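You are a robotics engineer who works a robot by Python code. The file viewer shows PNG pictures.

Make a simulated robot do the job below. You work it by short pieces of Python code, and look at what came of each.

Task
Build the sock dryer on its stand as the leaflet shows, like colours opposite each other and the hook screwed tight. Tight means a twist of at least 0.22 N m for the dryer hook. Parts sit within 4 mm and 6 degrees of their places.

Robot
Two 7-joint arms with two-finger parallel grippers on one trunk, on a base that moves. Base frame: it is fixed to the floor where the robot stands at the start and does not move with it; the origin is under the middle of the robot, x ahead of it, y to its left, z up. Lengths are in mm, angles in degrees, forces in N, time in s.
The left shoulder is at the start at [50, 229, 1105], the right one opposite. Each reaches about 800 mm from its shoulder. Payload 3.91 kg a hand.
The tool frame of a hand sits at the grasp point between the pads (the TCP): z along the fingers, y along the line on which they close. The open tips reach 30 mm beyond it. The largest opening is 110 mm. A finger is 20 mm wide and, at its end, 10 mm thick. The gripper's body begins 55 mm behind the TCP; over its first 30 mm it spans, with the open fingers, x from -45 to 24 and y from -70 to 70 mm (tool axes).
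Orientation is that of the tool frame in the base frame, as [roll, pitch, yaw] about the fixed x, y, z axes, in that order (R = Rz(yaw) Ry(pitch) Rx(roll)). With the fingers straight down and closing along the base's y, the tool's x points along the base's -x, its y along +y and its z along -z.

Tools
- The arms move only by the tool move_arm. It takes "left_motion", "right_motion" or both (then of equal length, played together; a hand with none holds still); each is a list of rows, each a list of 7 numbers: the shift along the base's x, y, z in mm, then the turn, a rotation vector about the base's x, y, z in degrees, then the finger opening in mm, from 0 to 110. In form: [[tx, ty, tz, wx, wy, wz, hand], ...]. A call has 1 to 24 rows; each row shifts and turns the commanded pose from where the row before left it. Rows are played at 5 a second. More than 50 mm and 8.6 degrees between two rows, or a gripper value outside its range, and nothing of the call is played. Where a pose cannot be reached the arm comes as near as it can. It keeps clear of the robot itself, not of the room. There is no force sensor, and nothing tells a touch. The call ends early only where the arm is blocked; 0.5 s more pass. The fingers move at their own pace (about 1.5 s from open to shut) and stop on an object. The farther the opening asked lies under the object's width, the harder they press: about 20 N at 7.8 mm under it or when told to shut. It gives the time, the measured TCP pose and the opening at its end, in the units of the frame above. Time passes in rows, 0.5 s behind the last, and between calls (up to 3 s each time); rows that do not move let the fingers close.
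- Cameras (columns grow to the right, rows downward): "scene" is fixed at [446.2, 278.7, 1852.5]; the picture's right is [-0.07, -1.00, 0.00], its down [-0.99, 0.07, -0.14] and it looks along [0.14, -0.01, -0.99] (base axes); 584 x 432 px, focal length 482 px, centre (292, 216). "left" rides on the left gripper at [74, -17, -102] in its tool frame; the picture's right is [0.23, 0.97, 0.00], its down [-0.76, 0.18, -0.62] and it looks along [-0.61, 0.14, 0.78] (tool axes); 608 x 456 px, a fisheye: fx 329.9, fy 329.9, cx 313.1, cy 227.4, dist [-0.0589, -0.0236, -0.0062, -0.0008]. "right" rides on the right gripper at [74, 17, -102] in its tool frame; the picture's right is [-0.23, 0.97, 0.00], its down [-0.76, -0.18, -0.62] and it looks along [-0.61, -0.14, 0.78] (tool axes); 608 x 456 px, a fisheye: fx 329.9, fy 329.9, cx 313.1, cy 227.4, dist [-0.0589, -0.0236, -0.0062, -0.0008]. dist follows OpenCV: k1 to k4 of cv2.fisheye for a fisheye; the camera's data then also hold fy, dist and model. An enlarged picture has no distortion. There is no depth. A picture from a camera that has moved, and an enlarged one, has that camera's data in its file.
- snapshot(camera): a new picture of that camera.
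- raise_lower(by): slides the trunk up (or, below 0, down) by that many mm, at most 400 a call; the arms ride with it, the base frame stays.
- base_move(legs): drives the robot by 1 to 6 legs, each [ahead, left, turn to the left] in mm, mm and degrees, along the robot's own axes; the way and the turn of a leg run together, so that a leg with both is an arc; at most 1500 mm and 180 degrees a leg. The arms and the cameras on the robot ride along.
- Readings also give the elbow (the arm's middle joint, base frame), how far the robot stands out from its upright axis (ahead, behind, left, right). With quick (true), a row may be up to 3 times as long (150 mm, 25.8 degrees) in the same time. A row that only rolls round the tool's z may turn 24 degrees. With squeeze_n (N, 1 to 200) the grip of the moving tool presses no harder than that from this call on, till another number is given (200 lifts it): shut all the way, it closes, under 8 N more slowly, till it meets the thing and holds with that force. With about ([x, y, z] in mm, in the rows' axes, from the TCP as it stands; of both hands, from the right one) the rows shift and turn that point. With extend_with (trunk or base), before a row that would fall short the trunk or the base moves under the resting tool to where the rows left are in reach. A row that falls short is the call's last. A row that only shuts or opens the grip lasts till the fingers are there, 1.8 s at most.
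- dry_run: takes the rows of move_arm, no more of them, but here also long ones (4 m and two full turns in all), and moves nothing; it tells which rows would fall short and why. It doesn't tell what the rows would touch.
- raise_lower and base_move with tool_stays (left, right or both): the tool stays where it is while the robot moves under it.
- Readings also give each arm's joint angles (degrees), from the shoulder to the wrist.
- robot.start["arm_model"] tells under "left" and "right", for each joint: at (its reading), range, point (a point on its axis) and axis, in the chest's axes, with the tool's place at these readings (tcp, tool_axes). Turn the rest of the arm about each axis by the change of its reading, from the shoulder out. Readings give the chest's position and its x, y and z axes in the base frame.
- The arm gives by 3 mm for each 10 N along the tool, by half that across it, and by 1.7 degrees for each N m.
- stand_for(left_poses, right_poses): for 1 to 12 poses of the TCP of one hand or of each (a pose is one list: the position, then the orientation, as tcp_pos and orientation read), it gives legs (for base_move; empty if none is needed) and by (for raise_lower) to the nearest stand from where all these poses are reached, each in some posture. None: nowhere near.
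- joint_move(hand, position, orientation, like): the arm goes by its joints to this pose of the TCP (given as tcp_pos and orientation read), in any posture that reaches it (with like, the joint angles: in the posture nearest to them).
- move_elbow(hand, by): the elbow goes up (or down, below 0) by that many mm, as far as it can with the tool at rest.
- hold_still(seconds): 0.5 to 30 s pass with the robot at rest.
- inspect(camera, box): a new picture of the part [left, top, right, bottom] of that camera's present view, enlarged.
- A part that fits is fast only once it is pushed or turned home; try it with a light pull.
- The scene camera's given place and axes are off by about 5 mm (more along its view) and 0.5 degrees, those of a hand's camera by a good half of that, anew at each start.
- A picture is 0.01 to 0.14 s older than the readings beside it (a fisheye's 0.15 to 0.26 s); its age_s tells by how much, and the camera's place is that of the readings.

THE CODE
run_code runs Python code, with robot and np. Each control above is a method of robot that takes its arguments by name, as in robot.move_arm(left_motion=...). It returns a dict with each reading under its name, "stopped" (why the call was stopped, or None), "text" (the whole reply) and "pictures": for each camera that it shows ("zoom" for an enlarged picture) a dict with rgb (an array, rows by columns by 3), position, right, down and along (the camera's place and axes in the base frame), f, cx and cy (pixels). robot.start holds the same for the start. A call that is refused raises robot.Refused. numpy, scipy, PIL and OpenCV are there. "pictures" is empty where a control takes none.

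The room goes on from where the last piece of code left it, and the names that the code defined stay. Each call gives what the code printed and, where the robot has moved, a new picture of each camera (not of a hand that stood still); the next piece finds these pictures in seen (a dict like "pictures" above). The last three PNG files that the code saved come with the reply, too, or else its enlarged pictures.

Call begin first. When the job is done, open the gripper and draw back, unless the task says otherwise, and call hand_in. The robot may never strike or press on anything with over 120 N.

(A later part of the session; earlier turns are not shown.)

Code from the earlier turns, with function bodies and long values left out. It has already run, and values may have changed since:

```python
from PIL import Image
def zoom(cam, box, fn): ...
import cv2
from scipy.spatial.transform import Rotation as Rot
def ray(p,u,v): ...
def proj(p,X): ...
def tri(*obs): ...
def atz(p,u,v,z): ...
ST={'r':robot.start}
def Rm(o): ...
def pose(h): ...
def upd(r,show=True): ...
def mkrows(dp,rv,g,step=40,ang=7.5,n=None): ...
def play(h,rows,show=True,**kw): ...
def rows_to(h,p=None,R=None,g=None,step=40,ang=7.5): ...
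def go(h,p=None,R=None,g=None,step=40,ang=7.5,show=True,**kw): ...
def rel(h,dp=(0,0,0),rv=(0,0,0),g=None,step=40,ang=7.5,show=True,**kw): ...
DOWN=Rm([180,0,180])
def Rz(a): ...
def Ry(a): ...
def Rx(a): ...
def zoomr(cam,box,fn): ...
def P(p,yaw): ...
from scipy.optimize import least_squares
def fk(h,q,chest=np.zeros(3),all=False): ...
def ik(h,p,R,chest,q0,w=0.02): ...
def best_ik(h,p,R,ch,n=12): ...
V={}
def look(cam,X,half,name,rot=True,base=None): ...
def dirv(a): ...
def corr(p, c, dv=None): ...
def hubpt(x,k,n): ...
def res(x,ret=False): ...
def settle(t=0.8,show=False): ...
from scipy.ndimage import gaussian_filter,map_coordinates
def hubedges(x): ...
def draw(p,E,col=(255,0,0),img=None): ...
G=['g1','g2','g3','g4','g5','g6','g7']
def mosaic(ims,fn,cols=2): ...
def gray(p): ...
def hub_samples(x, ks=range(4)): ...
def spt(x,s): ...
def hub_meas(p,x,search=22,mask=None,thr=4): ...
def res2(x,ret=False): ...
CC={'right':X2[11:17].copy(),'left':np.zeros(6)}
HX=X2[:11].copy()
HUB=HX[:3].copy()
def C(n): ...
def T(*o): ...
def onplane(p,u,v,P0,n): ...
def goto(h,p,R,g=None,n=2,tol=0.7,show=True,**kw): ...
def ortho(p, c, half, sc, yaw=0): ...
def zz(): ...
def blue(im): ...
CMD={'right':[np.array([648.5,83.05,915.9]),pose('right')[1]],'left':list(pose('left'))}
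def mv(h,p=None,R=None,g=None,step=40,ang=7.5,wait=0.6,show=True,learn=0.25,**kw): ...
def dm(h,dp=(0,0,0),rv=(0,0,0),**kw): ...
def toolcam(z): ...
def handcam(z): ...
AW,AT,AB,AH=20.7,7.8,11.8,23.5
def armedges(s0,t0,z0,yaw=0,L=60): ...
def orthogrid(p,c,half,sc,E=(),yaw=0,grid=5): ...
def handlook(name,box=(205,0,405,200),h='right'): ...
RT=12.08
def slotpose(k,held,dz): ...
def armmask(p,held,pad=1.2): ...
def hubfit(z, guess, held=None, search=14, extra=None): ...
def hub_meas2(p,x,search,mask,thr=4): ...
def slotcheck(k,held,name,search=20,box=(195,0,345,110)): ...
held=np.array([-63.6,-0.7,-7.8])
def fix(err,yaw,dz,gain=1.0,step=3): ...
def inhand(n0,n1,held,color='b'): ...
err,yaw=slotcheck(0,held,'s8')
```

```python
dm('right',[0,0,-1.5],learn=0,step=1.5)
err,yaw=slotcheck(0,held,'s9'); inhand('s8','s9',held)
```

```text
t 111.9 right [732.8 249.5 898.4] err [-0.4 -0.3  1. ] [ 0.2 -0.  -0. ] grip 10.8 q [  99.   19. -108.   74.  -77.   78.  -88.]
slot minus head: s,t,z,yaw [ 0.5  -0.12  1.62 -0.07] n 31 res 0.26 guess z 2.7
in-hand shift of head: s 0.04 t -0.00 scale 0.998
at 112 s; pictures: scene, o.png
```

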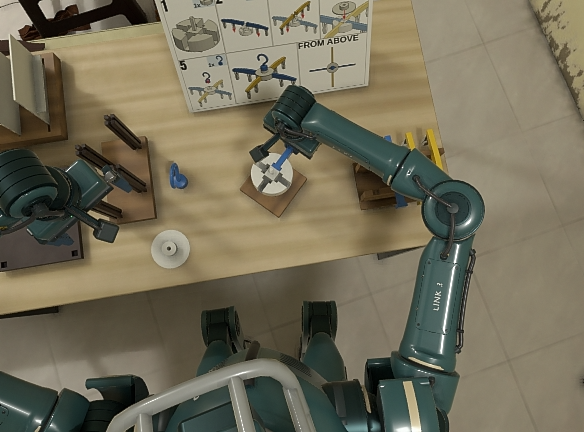

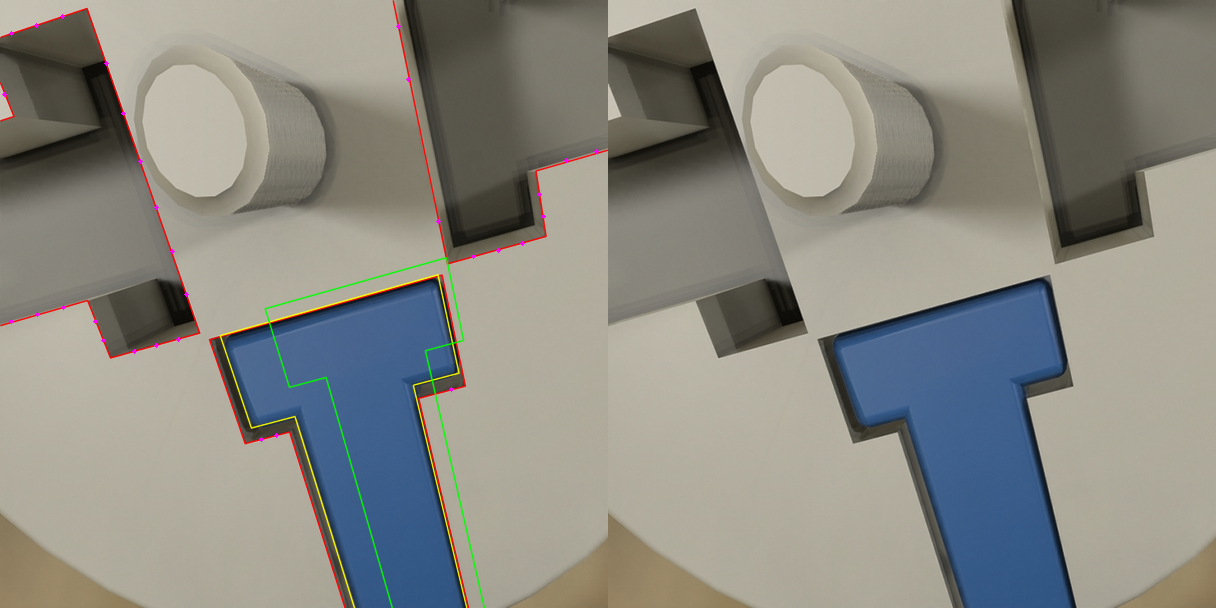

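```python
dm('right',[0,0,1],learn=0,wait=0,show=False)
mv('right',g=30,learn=0)
handlook('s10',(195,0,345,110))
dm('right',[0,0,45],step=10)
dm('right',-35*dirv(HX[3])+[0,0,50],step=20)
z=look('right',HUB+40*dirv(HX[3]),130,'r1')
mosaic([V['s10']['rgb'],V['r1']['rgb']],'o.png')
```

```text
t 113.9 right [732.7 250.4 898.3] err [-0.5  0.6 -0.1] [ 0.2  0.1 -0. ] grip 30.2 q [  99.   19. -108.   74.  -77.   78.  -88.]
t 115.9 right [734.2 248.7 943. ] err [ 1.  -1.1 -0.4] [ 0.2  0.1 -0. ] grip 30.2 q [ 103.   20. -106.   74.  -75.   83.  -89.]
t 117.7 right [706.8 272.  992. ] err [ 0.2  0.1 -1.3] [ 0.2  0.1 -0. ] grip 30.2 q [ 108.   19. -104.   78.  -72.   86.  -84.]
at 118 s; pictures: scene, right, r1.png, o.png
```

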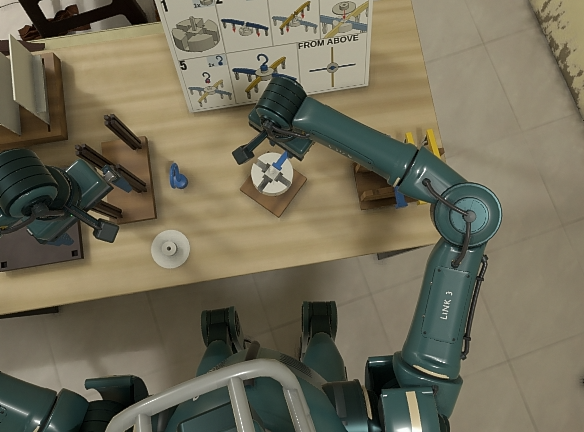

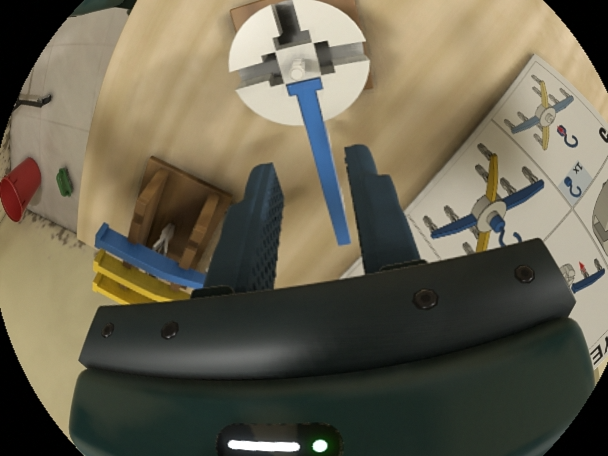

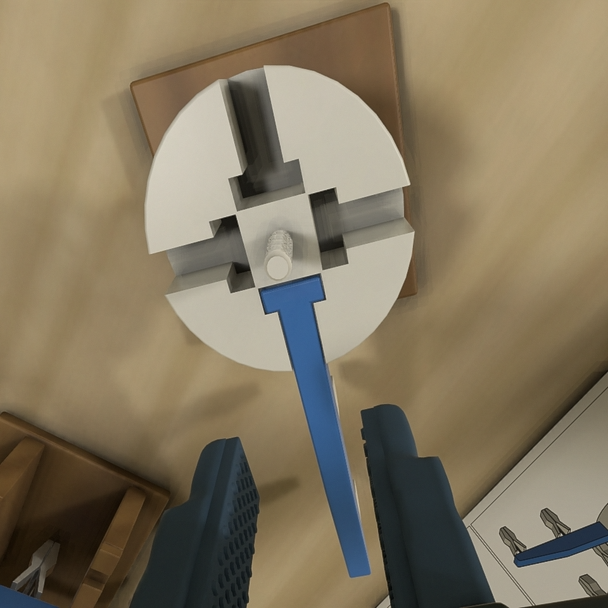

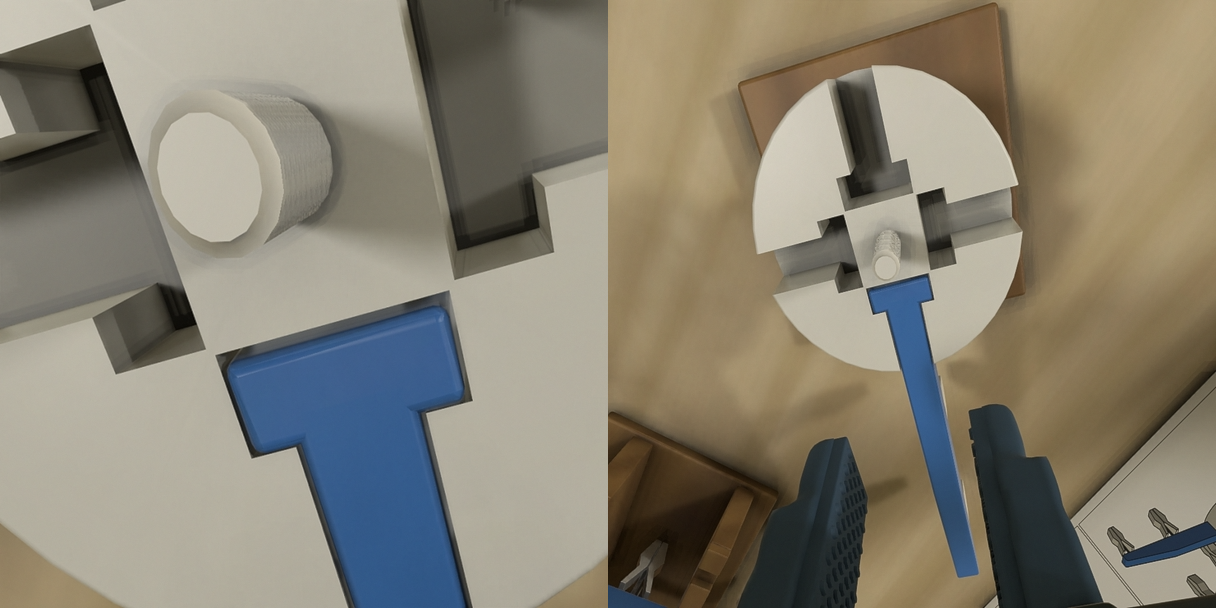

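```python
z=look('right',HUB,78,'t1')
mv('right',HUB-25*dirv(-130)+[0,0,75],Rz(-130)*Ry(-28)*DOWN)
z=look('right',HUB,85,'t2')
z=look('right',HUB+50*dirv(-40),170,'t2w')
mv('right',HUB+25*dirv(-220)+[0,0,100],Rz(-220)*DOWN)
z=look('right',HUB,78,'t3')
mosaic([V[n]['rgb'] for n in('t1','t2','t3','t2w')],'o.png')
```

```text
t 121.4 right [692.2 317.7 966.9] err [ 0.3  0.8 -0.5] [-0.1 -0.1  0.1] grip 30.2 q [ 105.   -9. -118.   46.  -59.  108.   -2.]
t 125.0 right [658.  314.4 992.4] err [1.4 0.5 0. ] [0.2 0.2 0. ] grip 30.2 q [ 126.    9. -126.   87.  -50.   69.   98.]
at 125 s; pictures: scene, right, t2w.png, t3.png, o.png
```

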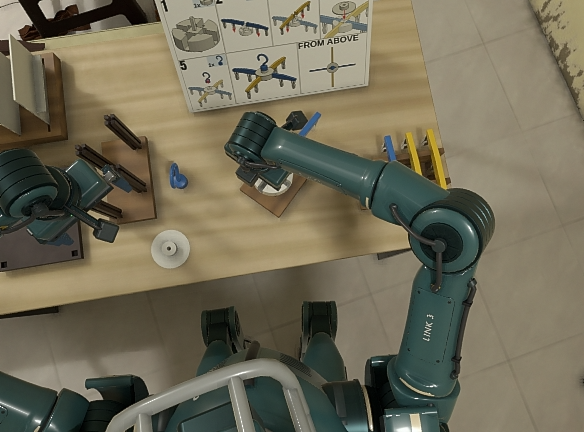

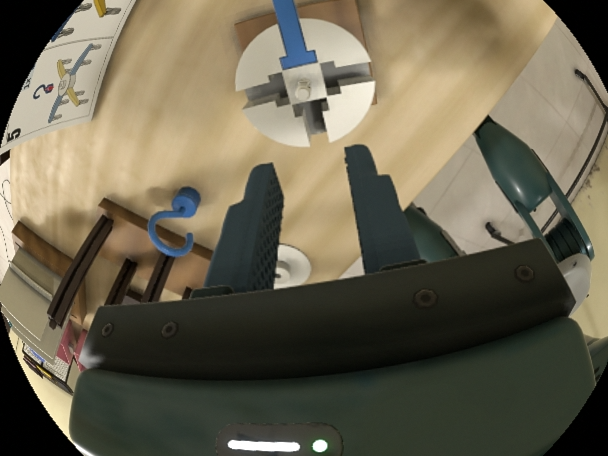

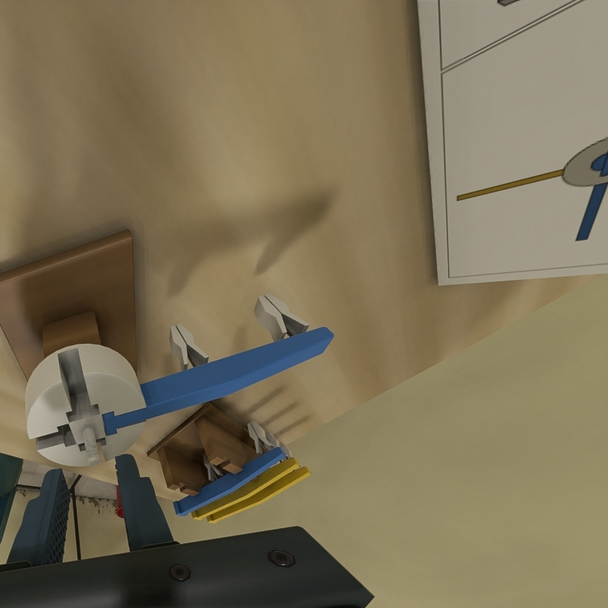

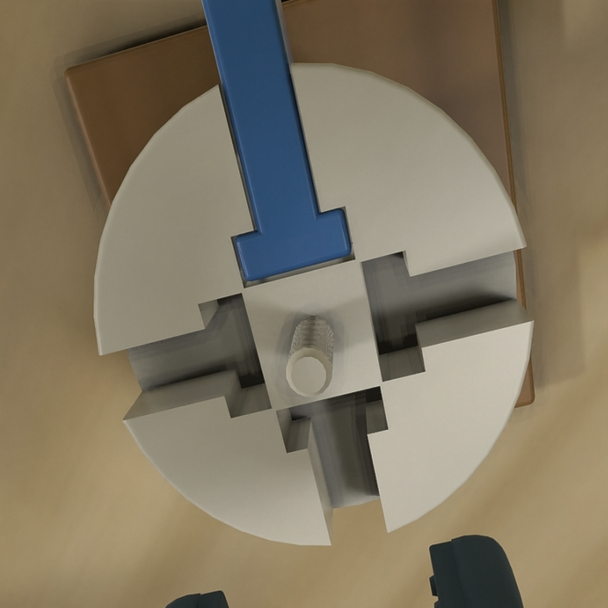

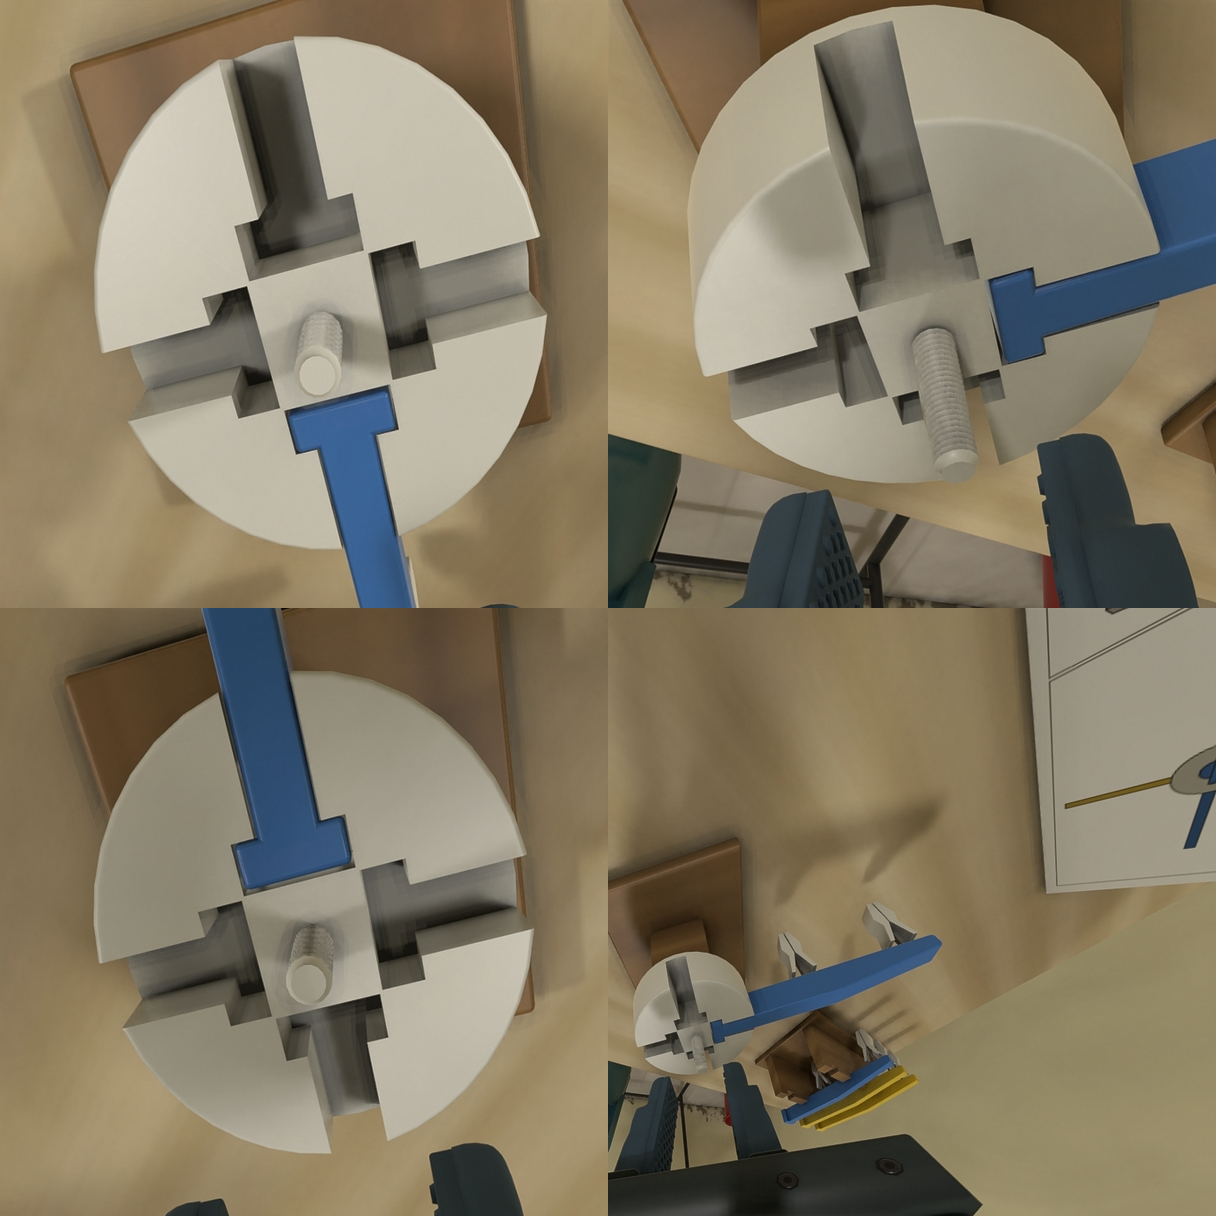

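```python
def hubpt(x,k,n):
    cx,cy,cz,a0,Ro,w,W,r1,r2,dep,sh=x[:11]
    if n=='S': loc=np.array([0,0,sh])
    else:
        s=1 if n[1]=='+' else -1
        r,t,z={'O':(Ro,w/2,0),'N':(r2,w/2,0),'T':(r2,W/2,0),'I':(r1,W/2,0),'F':(Ro,w/2,-dep)}[n[0]]
        loc=r*dirv(a0+90*k)+s*t*dirv(a0+90*k+90)+[0,0,z]
    if len(x)==13:
        w_=np.radians([x[11],x[12],0]); c=np.cross(w_,loc); loc=loc+c+.5*np.cross(w_,c)
    return np.array([cx,cy,cz])+loc
def colmask(p):
    im=p['rgb'].astype(int); m=((im[...,2]-im[...,0])>15)|(((im[...,0]-im[...,2])>95)&(im[...,1]>1.9*im[...,2]))
    return cv2.dilate(m.astype(np.uint8),np.ones((9,9),np.uint8))
def fit6(ns,studs,x0,fit_sh=False):
    x=x0.copy()
    Ms={n:hub_meas2(C(n),x,25,colmask(V[n])) for n in ns}
    def f(v):
        y=x.copy(); y[:4]=v[:4]; y[11:13]=v[4:6]; y[10]=v[6]; out=[]
        Cn={(k,a):hubpt(y,k,a) for k in range(4) for a in('O+','O-','N+','N-','T+','T-','I+','I-')}
        for i,n in enumerate(ns):
            p=corr(V[n],CC[V[n]['cam']],v[7+6*i:13+6*i]); M=Ms[n]
            P3=np.array([Cn[s[0],s[1]]*(1-s[3])+Cn[s[0],s[2]]*s[3] for s,_,_ in M])
            out+=list(((proj(p,P3)-np.array([m[1] for m in M]))*np.array([m[2] for m in M])).sum(1))
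            if n in studs: out+=list(1.5*(proj(p,hubpt(y,0,'S'))[0]-studs[n]))
        return np.r_[out,(v[7:].reshape(-1,6)/np.array([.7,.7,.7,.1,.1,.1])).ravel(),(v[6]-x0[10])*(.1 if fit_sh else 20)]
    s=least_squares(f,np.r_[x[:4],x[11:13],x[10],np.zeros(6*len(ns))],loss='soft_l1')
    v=s.x; x[:4]=v[:4]; x[11:13]=v[4:6]; x[10]=v[6]
    print(v[:7].round(2),{n:len(m) for n,m in Ms.items()},np.median(np.abs(s.fun)).round(2))
    return x
HX0=fit6(G,{'g1':(314,390),'g2':(310,382),'g3':(309,380),'g4':(313,469),'g5':(303,385),'g7':(294,345),'g6':(307,361)},np.r_[HX,0,0],True)
HX1=fit6(['t1','t2','t3'],{'t1':(316,375),'t2':(350,469),'t3':(309,374)},HX0)
HX1=fit6(['t1','t2','t3'],{'t1':(316,375),'t2':(350,469),'t3':(309,374)},HX1)
```

```text
[ 6.7575e+02  2.9782e+02  8.9236e+02 -3.9900e+01 -1.4000e-01  1.1000e-01
  3.0040e+01] {'g1': 125, 'g2': 125, 'g3': 128, 'g4': 123, 'g5': 128, 'g6': 128, 'g7': 110} 0.14
[676.65 296.81 893.48 -39.89   1.69   1.84  30.01] {'t1': 96, 't2': 74, 't3': 107} 0.12
[676.63 296.79 893.44 -39.91   1.72   1.9   29.98] {'t1': 96, 't2': 83, 't3': 102} 0.14
at 125 s; pictures: none, as the robot has not moved
```

```python
def armfit(name,guess,color):
    # top-face outline of an arm in the level hand frame at height guess[2]
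    sc=10; half=25; c=np.array([guess[0]+15,guess[1],guess[2]])
    im=cv2.GaussianBlur(ortho(handcam(V[name]),c,half,sc).astype(np.float32),(0,0),1)
    m=(im[...,2]-im[...,0])/(im.sum(2)+30) if color=='b' else ((im[...,0]+im[...,1])/2-im[...,2])/(im.sum(2)+30)
    n=m.shape[0]
    def I(s,t): return map_coordinates(m,[(n-1)/2-(np.array(s)-c[0])*sc,(n-1)/2-(np.array(t)-c[1])*sc],order=1,mode='nearest')
    Sx=[]
    for t in np.arange(-8,8.1,2): Sx.append((0,t,1,0))
    for t in(-9,-8,-7,7.8,8.8): Sx.append((7.7,t,-1,0))
    for s in(2,3,4,5,6): Sx+= [(s,-10.35,0,1)]
    for s in np.arange(11,36,3): Sx+=[(s,-5.85,0,1)]
    Sx=np.array(Sx); best=(-1e9,)
    for ds in np.arange(-4,4.01,.1):
        for dt in np.arange(-4,4.01,.1):
            s=guess[0]+ds+Sx[:,0]; t=guess[1]+dt+Sx[:,1]
            sco=(I(s+.25*Sx[:,2],t+.25*Sx[:,3])-I(s-.25*Sx[:,2],t-.25*Sx[:,3])).sum()
            if sco>best[0]: best=(sco,ds,dt)
    return np.array([guess[0]+best[1],guess[1]+best[2],guess[2]])
print('check on first arm',armfit('b5',held,'b'),armfit('b4',held,'b'),armfit('s3',held,'b'),armfit('b1',held,'b'))
def showheld(name,h): return orthogrid(handcam(V[name]),np.array([-45,0,h[2]]),30,10,armedges(*h))
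B2=np.array([591.1,33.15,873.6])
mv('right',[660,200,1010],Rz(-100)*DOWN,wait=0,show=False)
mv('right',B2+63*dirv(5)+[0,0,110],Rz(5)*DOWN,wait=0,show=False)
mv('right',B2+63*dirv(5)+[0,0,38],step=20)
handlook('c1'); h1=armfit('c1',[-63,0,-38],'b'); print(h1)
Image.fromarray(showheld('c1',h1)).save('o.png')
```

```text
check on first arm [-63.5  -0.6  -7.8] [-63.5  -0.7  -7.8] [-63.4  -0.6  -7.8] [-63.9  -1.7  -7.8]
t 134.0 right [655.   39.9 911.2] err [ 1.1  1.3 -0.4] [ 0.  -0.1 -0.2] grip 30.2 q [ 106.   57. -112.  100.  -83.   80. -145.]
[-66.4  -1.3 -38. ]
at 134 s; pictures: scene, right, o.png
```

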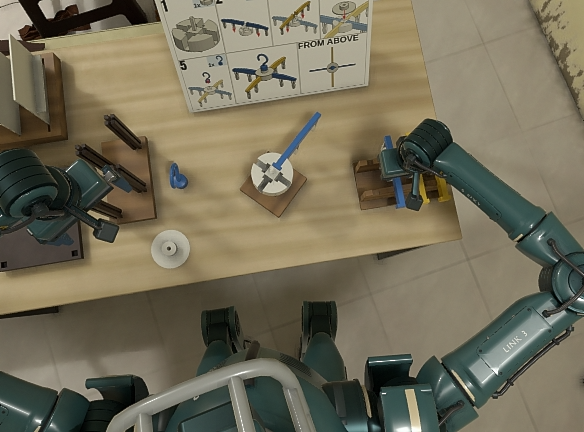

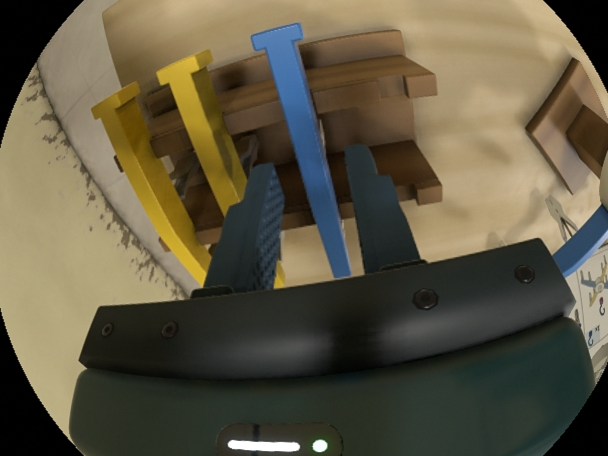

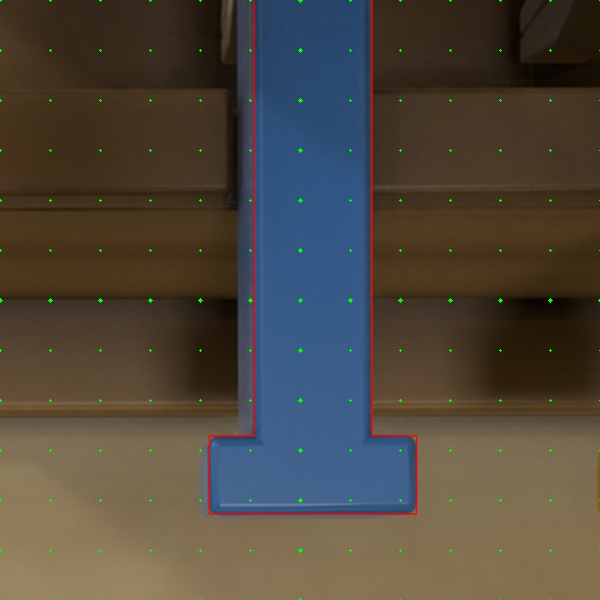

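```python
def pick(h1,color,tag,yaw=5):
    dm('right',(h1[0]+63.6)*dirv(yaw)+(h1[1]+0.7)*dirv(yaw+90),learn=0,wait=0,show=False)
    mv('right',np.r_[CMD['right'][0][:2],881.2],step=8,learn=0)
    handlook(tag+'2'); h2=armfit(tag+'2',[-63.6,-.7,-7.8],color); print('before closing',h2)
    if abs(h2[1]+.7)>0.8:
        dm('right',(h2[1]+0.7)*dirv(yaw+90),learn=0)
    mv('right',g=14,wait=0,show=False); mv('right',g=0,wait=0.8)
    handlook(tag+'3'); h3=armfit(tag+'3',[-63.6,-.7,-7.8],color); print('closed',h3)
    assert 9.5<ST['r']['right_grip_width']<12
    dm('right',[0,0,15],step=4,wait=0,show=False); dm('right',[0,0,110],step=15)
    handlook(tag+'4'); h4=armfit(tag+'4',[-63.6,-.7,-7.8],color); print('lifted',h4)
    mosaic([showheld(tag+'3',h3),showheld(tag+'4',h4)],'o.png')
    return h4
held=pick(h1,'b','c')
```

```text
t 136.4 right [651.9  38.4 881.2] err [0.5 0.3 0. ] [ 0.  -0.1 -0.1] grip 30.2 q [ 103.   58. -113.  101.  -85.   77. -144.]
before closing [-62.5  -0.5  -7.8]
t 138.3 right [651.9  38.3 881.2] err [0.5 0.2 0. ] [ 0.  -0.1 -0.1] grip 11.1 q [ 103.   58. -113.  101.  -85.   77. -144.]
closed [-62.5  -0.6  -7.8]
t 142.2 right [ 652.9   38.1 1005.4] err [ 1.5 -0.  -0.8] [ 0.  -0.1 -0.1] grip 11.1 q [ 115.   57. -107.   98.  -76.   92. -146.]
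lifted [-62.5  -0.6  -7.8]
at 142 s; pictures: scene, right, o.png
```

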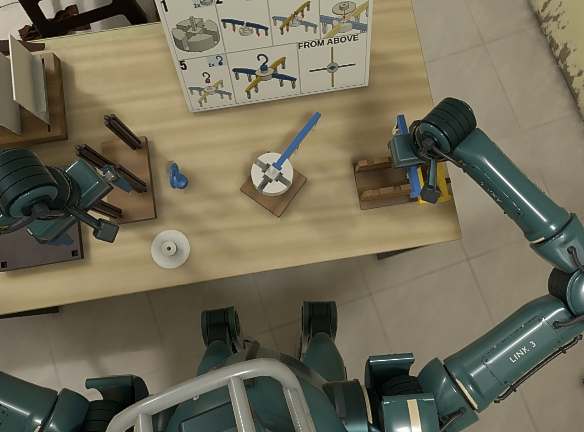

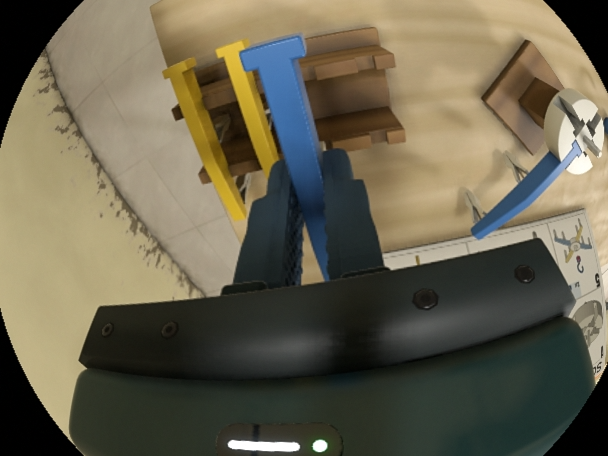

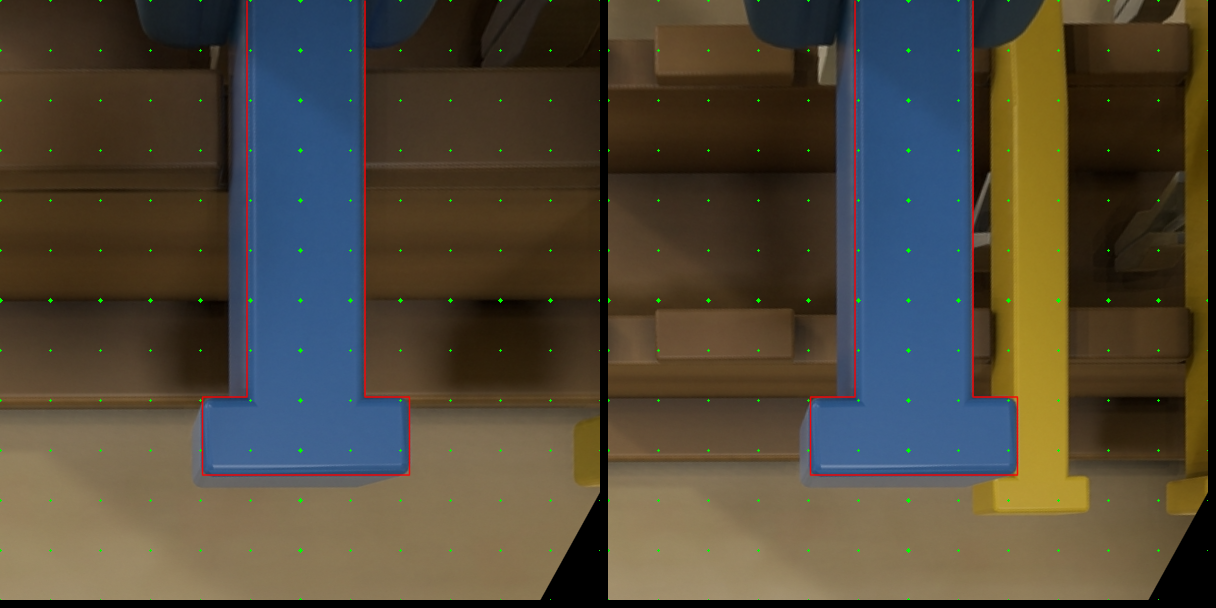

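```python
def setHub(x):
    global HUB,TILT,A0
    HUB=x[:3].copy(); A0=x[3]; TILT=Rot.from_rotvec([x[11]+0.14,x[12]-0.11,0],degrees=True)
def slotpose(k,held,dz):
    a=A0+90*k
    return HUB+TILT.apply((RT-held[0])*dirv(a)-held[1]*dirv(a+90)+[0,0,-held[2]+dz]),TILT*Rz(a)*DOWN
def slotcheck(k,held,name,search=20,box=(195,0,345,110)):
    z=handlook(name,box); p0,R0=CMD['right']; RH=R0*DOWN.inv()
    d=RH.inv().apply(HUB-p0); e=RH.inv().apply(TILT.apply(dirv(A0+90*k)))
    guess=np.r_[d,np.degrees(np.arctan2(e[1],e[0]))]
    p=handcam(z); x=HX.copy(); x[:4]=guess; mask=armmask(p,held,0.6)|colmask(p)
    for sr in(search,2):
        M=hub_meas2(p,x,sr,mask)
        def f(v):
            y=x.copy(); y[:4]=v
            P3=np.array([spt(y,s) for s,_,_ in M])
            return ((proj(p,P3)-np.array([m[1] for m in M]))*np.array([m[2] for m in M])).sum(1)
        s=least_squares(lambda v:np.r_[f(v),(v[2]-guess[2])/1.0],x[:4],loss='cauchy'); x[:4]=s.x
    tgt=x[:3]+RT*dirv(x[3]); err=np.r_[tgt[:2]-held[:2],x[2]-held[2],x[3]]
    print('slot minus head: s,t,z,yaw',err.round(2),'n',len(M),'res',np.median(np.abs(f(s.x))).round(2),'guess z',round(guess[2]-held[2],1))
    im=draw(p,hubedges(x)); im=draw(p,armedges(*held[:3]),(255,255,0),im); im=draw(p,armedges(held[0],held[1],held[2]-AH),(0,255,0),im)
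    for s_,q,_ in M: cv2.circle(im,tuple(np.round(q).astype(int)),2,(255,0,255),-1)
    cv2.circle(im,tuple(np.round(proj(p,hubpt(x,0,'S'))[0]).astype(int)),3,(0,0,255),-1)
    mosaic([im,p['rgb']],'o.png')
    return err
def fix(err,dz,gain=1.0,step=3):
    RH=CMD['right'][1]*DOWN.inv()
    dm('right',RH.apply([err[0]*gain,err[1]*gain,dz]),learn=0,step=step)
AH=22.7
setHub(HX1)
mv('right',[600,200,1015],Rz(-110)*DOWN,step=25,ang=6,wait=0,show=False)
p,R=slotpose(2,held,110); mv('right',p,R,step=25,ang=6)
p,R=slotpose(2,held,34); mv('right',p,R,step=15)
err=slotcheck(2,held,'s1')
```

```text
t 151.3 right [ 622.9  339.5 1014.7] err [ 0.1 -0.8  0.2] [-0.  -0.2  0.1] grip 11.1 q [ 130.    8. -123.   91.  -45.   69.  101.]
t 153.6 right [620.3 343.  939.4] err [-0.1  0.2  0.9] [-0.  -0.2  0.1] grip 11.1 q [ 124.    6. -128.   94.  -50.   59.  105.]
slot minus head: s,t,z,yaw [  0.62  -0.38 -34.81  -0.2 ] n 49 res 0.33 guess z -34.3
at 154 s; pictures: scene, right, o.png
```

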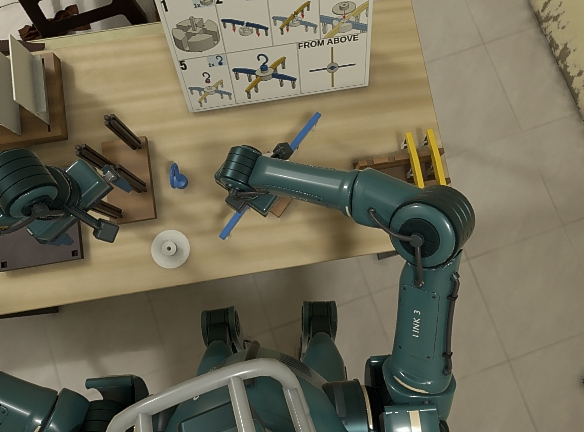

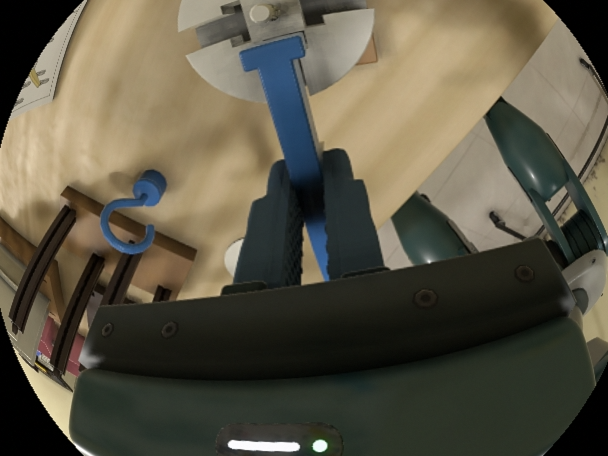

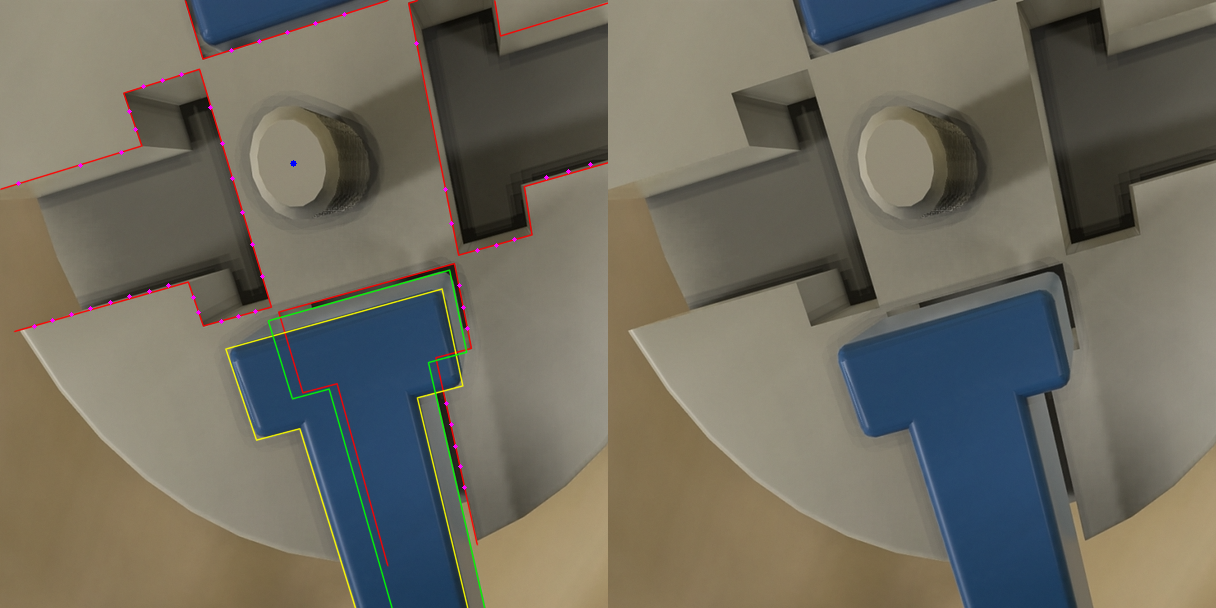

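```python
fix(err,-7); err=slotcheck(2,held,'s2')
fix(err,err[2]+25); err=slotcheck(2,held,'s3')
```

```text
t 155.2 right [620.5 344.3 931.4] err [ 0.6  0.6 -0.4] [-0.  -0.2  0.1] grip 11.1 q [ 123.    5. -128.   94.  -51.   58.  105.]
slot minus head: s,t,z,yaw [  0.39   0.39 -27.29  -0.17] n 53 res 0.35 guess z -27.3
t 156.2 right [619.1 343.8 928.5] err [-0.2  0.  -1. ] [-0.  -0.2  0.1] grip 11.1 q [ 123.    5. -128.   94.  -51.   58.  105.]
slot minus head: s,t,z,yaw [ -0.4   -0.24 -25.3   -0.18] n 44 res 0.38 guess z -25.0
at 156 s; pictures: scene, right, o.png
```

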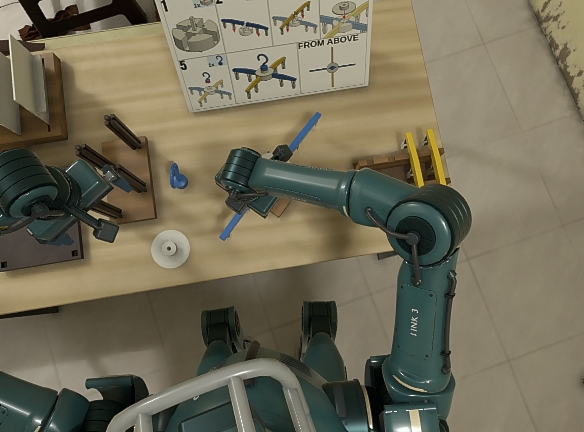

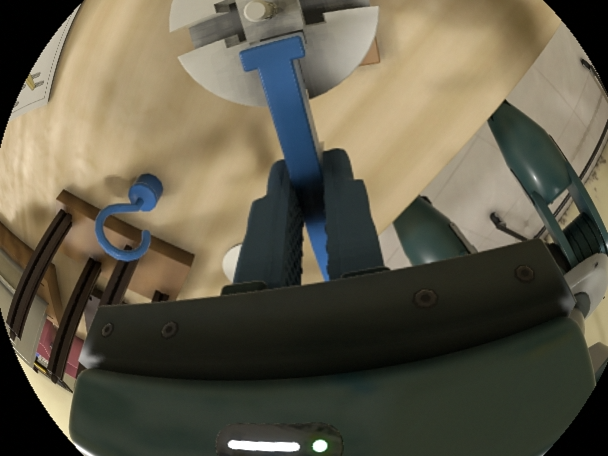

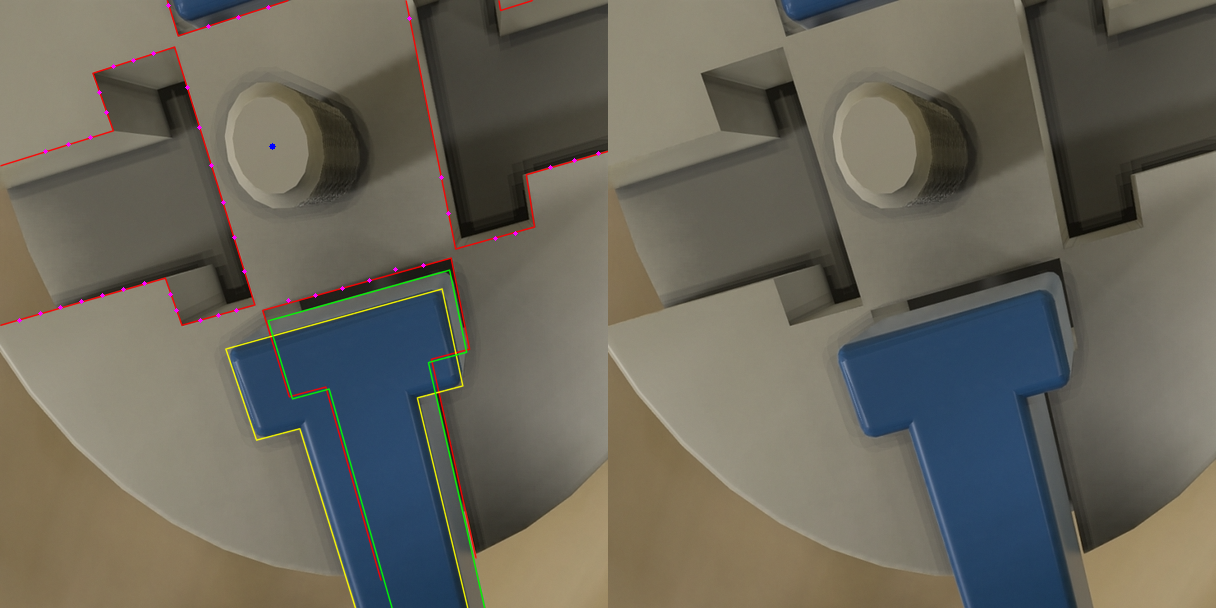

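```python
fix(err,-5,gain=0.5,step=1); err=slotcheck(2,held,'s4'); print(armfit('s4',held,'b'))
```

```text
t 158.2 right [619.9 344.3 925.9] err [0.5 0.4 1.4] [-0.  -0.2  0.1] grip 11.1 q [ 123.    5. -128.   94.  -51.   57.  105.]
slot minus head: s,t,z,yaw [ -0.38  -0.17 -21.05  -0.21] n 40 res 0.34 guess z -20.0
[-62.5  -0.6  -7.8]
at 158 s; pictures: scene, right, o.png
```

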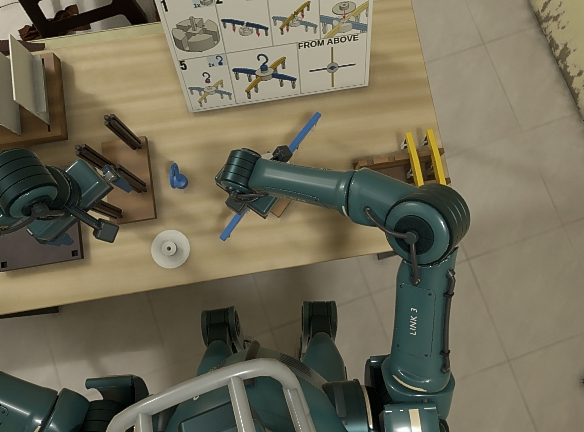

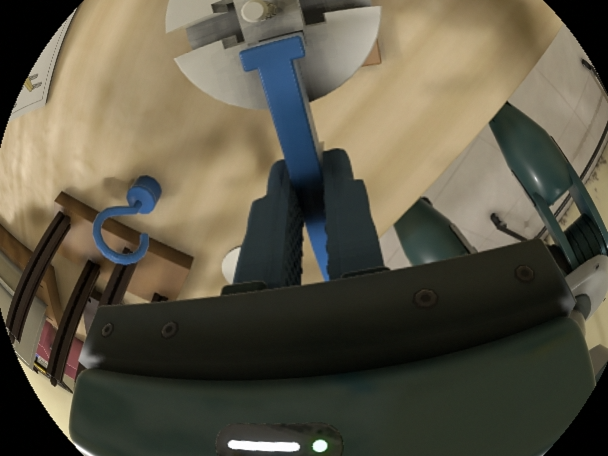

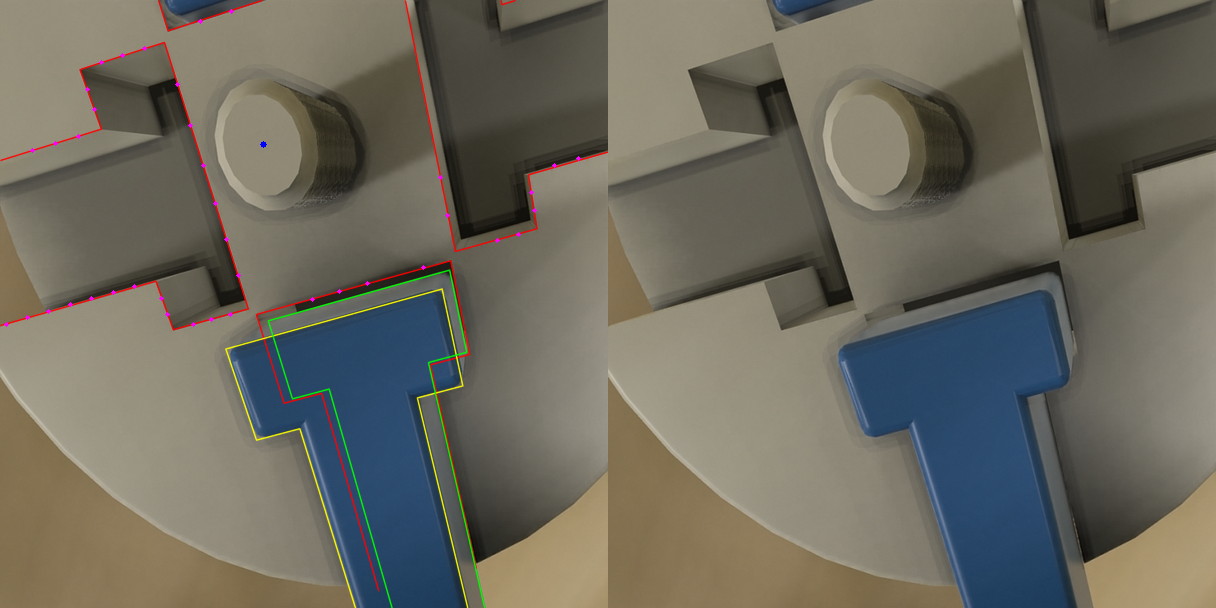

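```python
def descend(k,held,err,color,steps,tag):
    for i,dz in enumerate(steps):
        z0=err[2]
        fix(err,-dz,gain=0.3,step=1.5); err=slotcheck(k,held,tag+str(i),search=12); h=armfit(tag+str(i),held,color); print(' held',h)
        if err[2]-z0<dz-1.8 or np.abs(h-held).max()>0.5: print('stop: no free descent'); break
    return err
err=descend(2,held,err,'b',[4,7,7],'d')
```

```text
t 159.7 right [619.7 343.8 921.1] err [ 0.3 -0.2  0.6] [-0.  -0.2  0.1] grip 11.1 q [ 122.    5. -129.   94.  -51.   57.  105.]
slot minus head: s,t,z,yaw [  0.41   0.25 -16.25  -0.26] n 36 res 0.41 guess z -16.0
 held [-62.5  -0.6  -7.8]
t 161.6 right [619.9 344.5 914.5] err [0.9 0.3 1. ] [-0.  -0.2  0.1] grip 11.1 q [ 122.    4. -129.   94.  -52.   56.  106.]
slot minus head: s,t,z,yaw [ 0.23 -0.33 -8.93 -0.07] n 32 res 0.37 guess z -9.0
 held [-62.5  -0.6  -7.8]
t 163.6 right [617.9 345.2 907.8] err [-0.9  0.6  1.3] [-0.  -0.2  0.1] grip 11.1 q [ 121.    4. -130.   94.  -52.   55.  106.]
slot minus head: s,t,z,yaw [ 0.22 -0.09 -2.44  0.19] n 22 res 0.09 guess z -2.0
 held [-62.5  -0.6  -7.8]
at 164 s; pictures: scene, right, o.png
```

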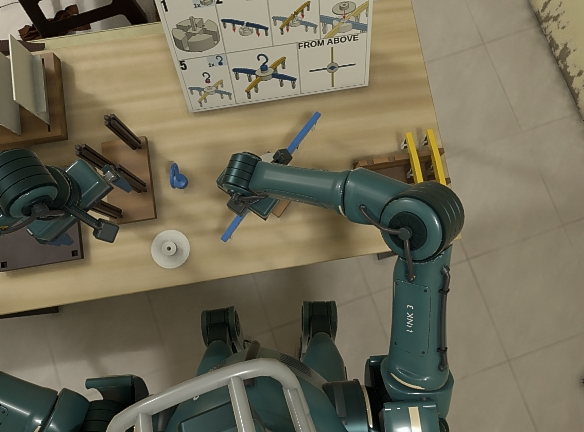

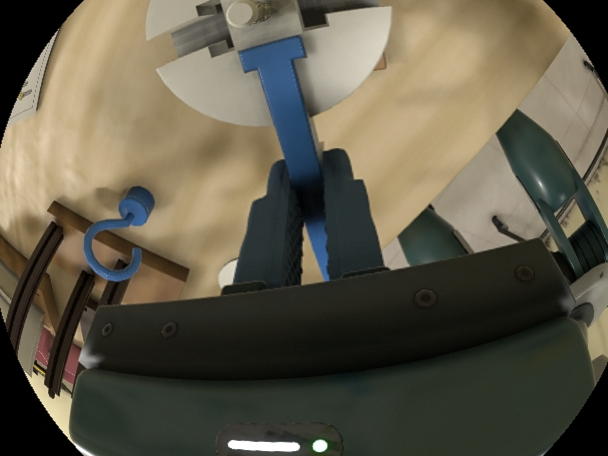

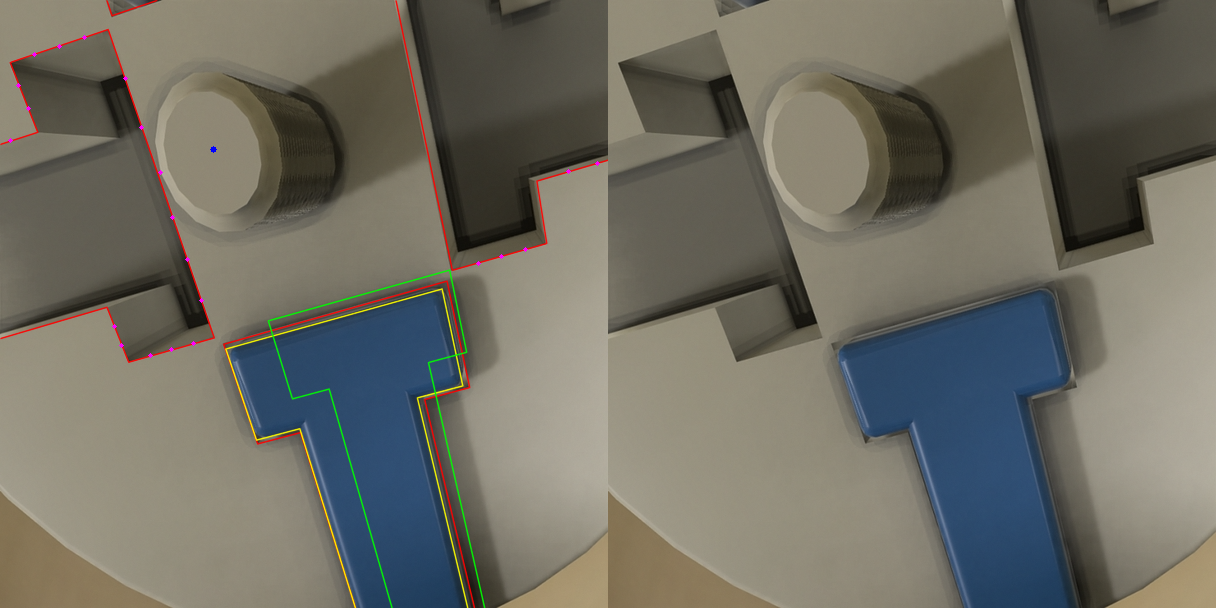

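```python
err=descend(2,held,err,'b',[3,2],'e')
```

```text
t 165.1 right [619.4 345.2 905.1] err [0.7 0.5 1.6] [-0.  -0.2  0.1] grip 11.1 q [ 121.    4. -130.   94.  -53.   55.  106.]
slot minus head: s,t,z,yaw [ 0.01  0.33  1.21 -0.37] n 27 res 0.35 guess z 1.0
 held [-62.5  -0.6  -7.8]
t 166.4 right [618.4 343.9 902.7] err [-0.2 -0.8  1.2] [-0.  -0.2  0.1] grip 11.1 q [ 121.    4. -130.   94.  -53.   55.  106.]
slot minus head: s,t,z,yaw [ 0.45 -0.05  1.23 -0.06] n 38 res 0.46 guess z 3.0
 held [-62.4  -0.6  -7.8]
stop: no free descent
at 166 s; pictures: scene, right, o.png
```

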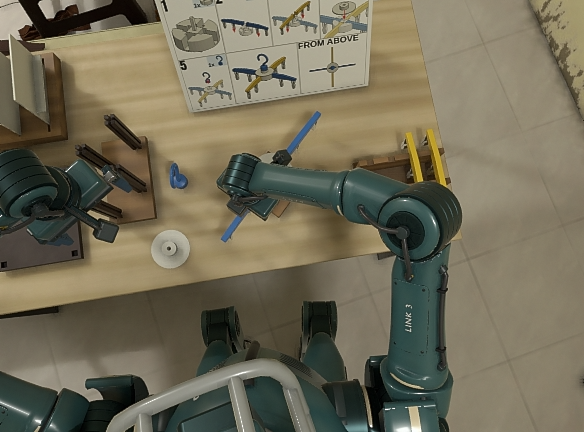

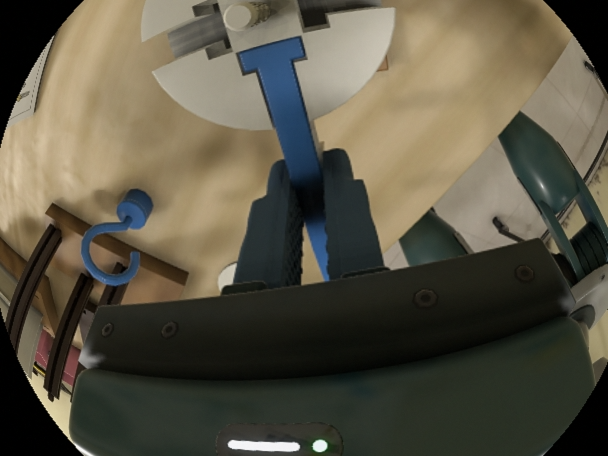

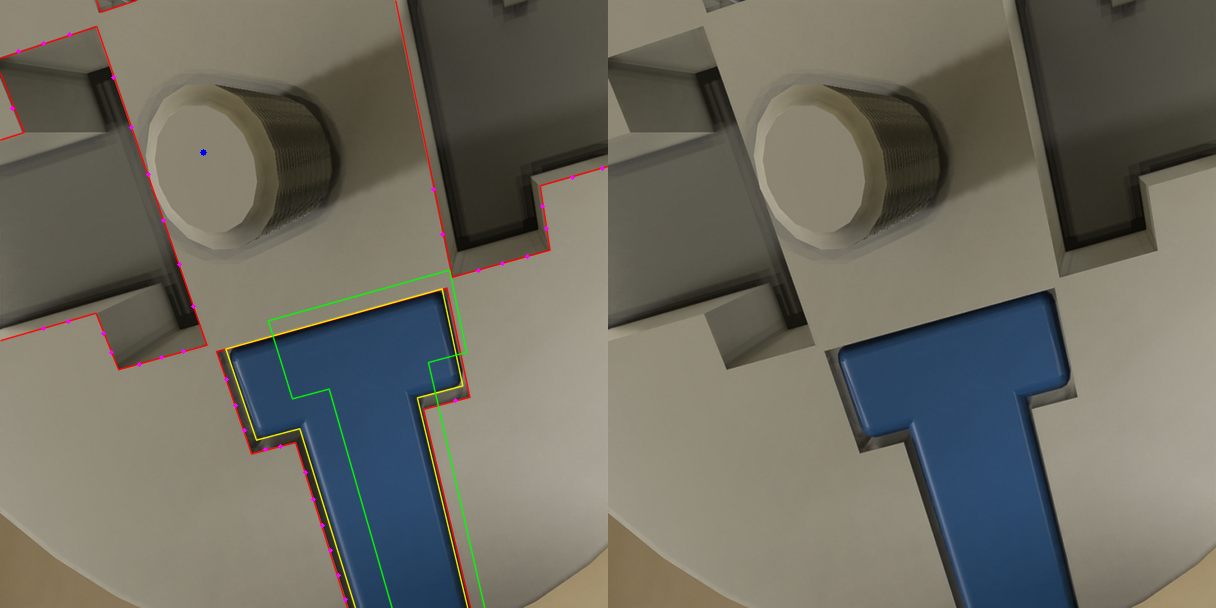

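```python
mv('right',g=30,learn=0)
dm('right',[0,0,45],step=10,wait=0,show=False)
mv('right',HUB+25*dirv(-220)+[0,0,100],Rz(-220)*DOWN)
z=look('right',HUB,78,'t1')
mv('right',HUB-25*dirv(-130)+[0,0,75],Rz(-130)*Ry(-28)*DOWN)
z=look('right',HUB,85,'t2')
mv('right',HUB+25*dirv(-130)+[0,0,100],Rz(-130)*DOWN)
z=look('right',HUB,78,'t3')
mosaic([V[n]['rgb'] for n in('t1','t2','t3')],'o.png')
```

```text
t 167.8 right [618.6 344.8 902.2] err [0.  0.1 0.7] [0.  0.3 0.1] grip 29.8 q [ 120.    4. -130.   94.  -52.   55.  106.]
t 170.7 right [659.  312.9 994.4] err [1.5 0.  1. ] [0.1 0.2 0.3] grip 29.8 q [ 127.    9. -126.   87.  -49.   69.   97.]
t 174.3 right [693.9 316.7 969.8] err [1.2 0.8 1.4] [-0.2  0.2  0. ] grip 29.8 q [ 105.   -9. -118.   45.  -59.  109.   -3.]
t 176.2 right [660.9 278.  994.5] err [0.3 0.4 1.1] [-0.2  0.2  0.2] grip 29.8 q [ 118.   20. -114.   90.  -63.   78.   12.]
at 176 s; pictures: scene, right, t2.png, t3.png, o.png
```

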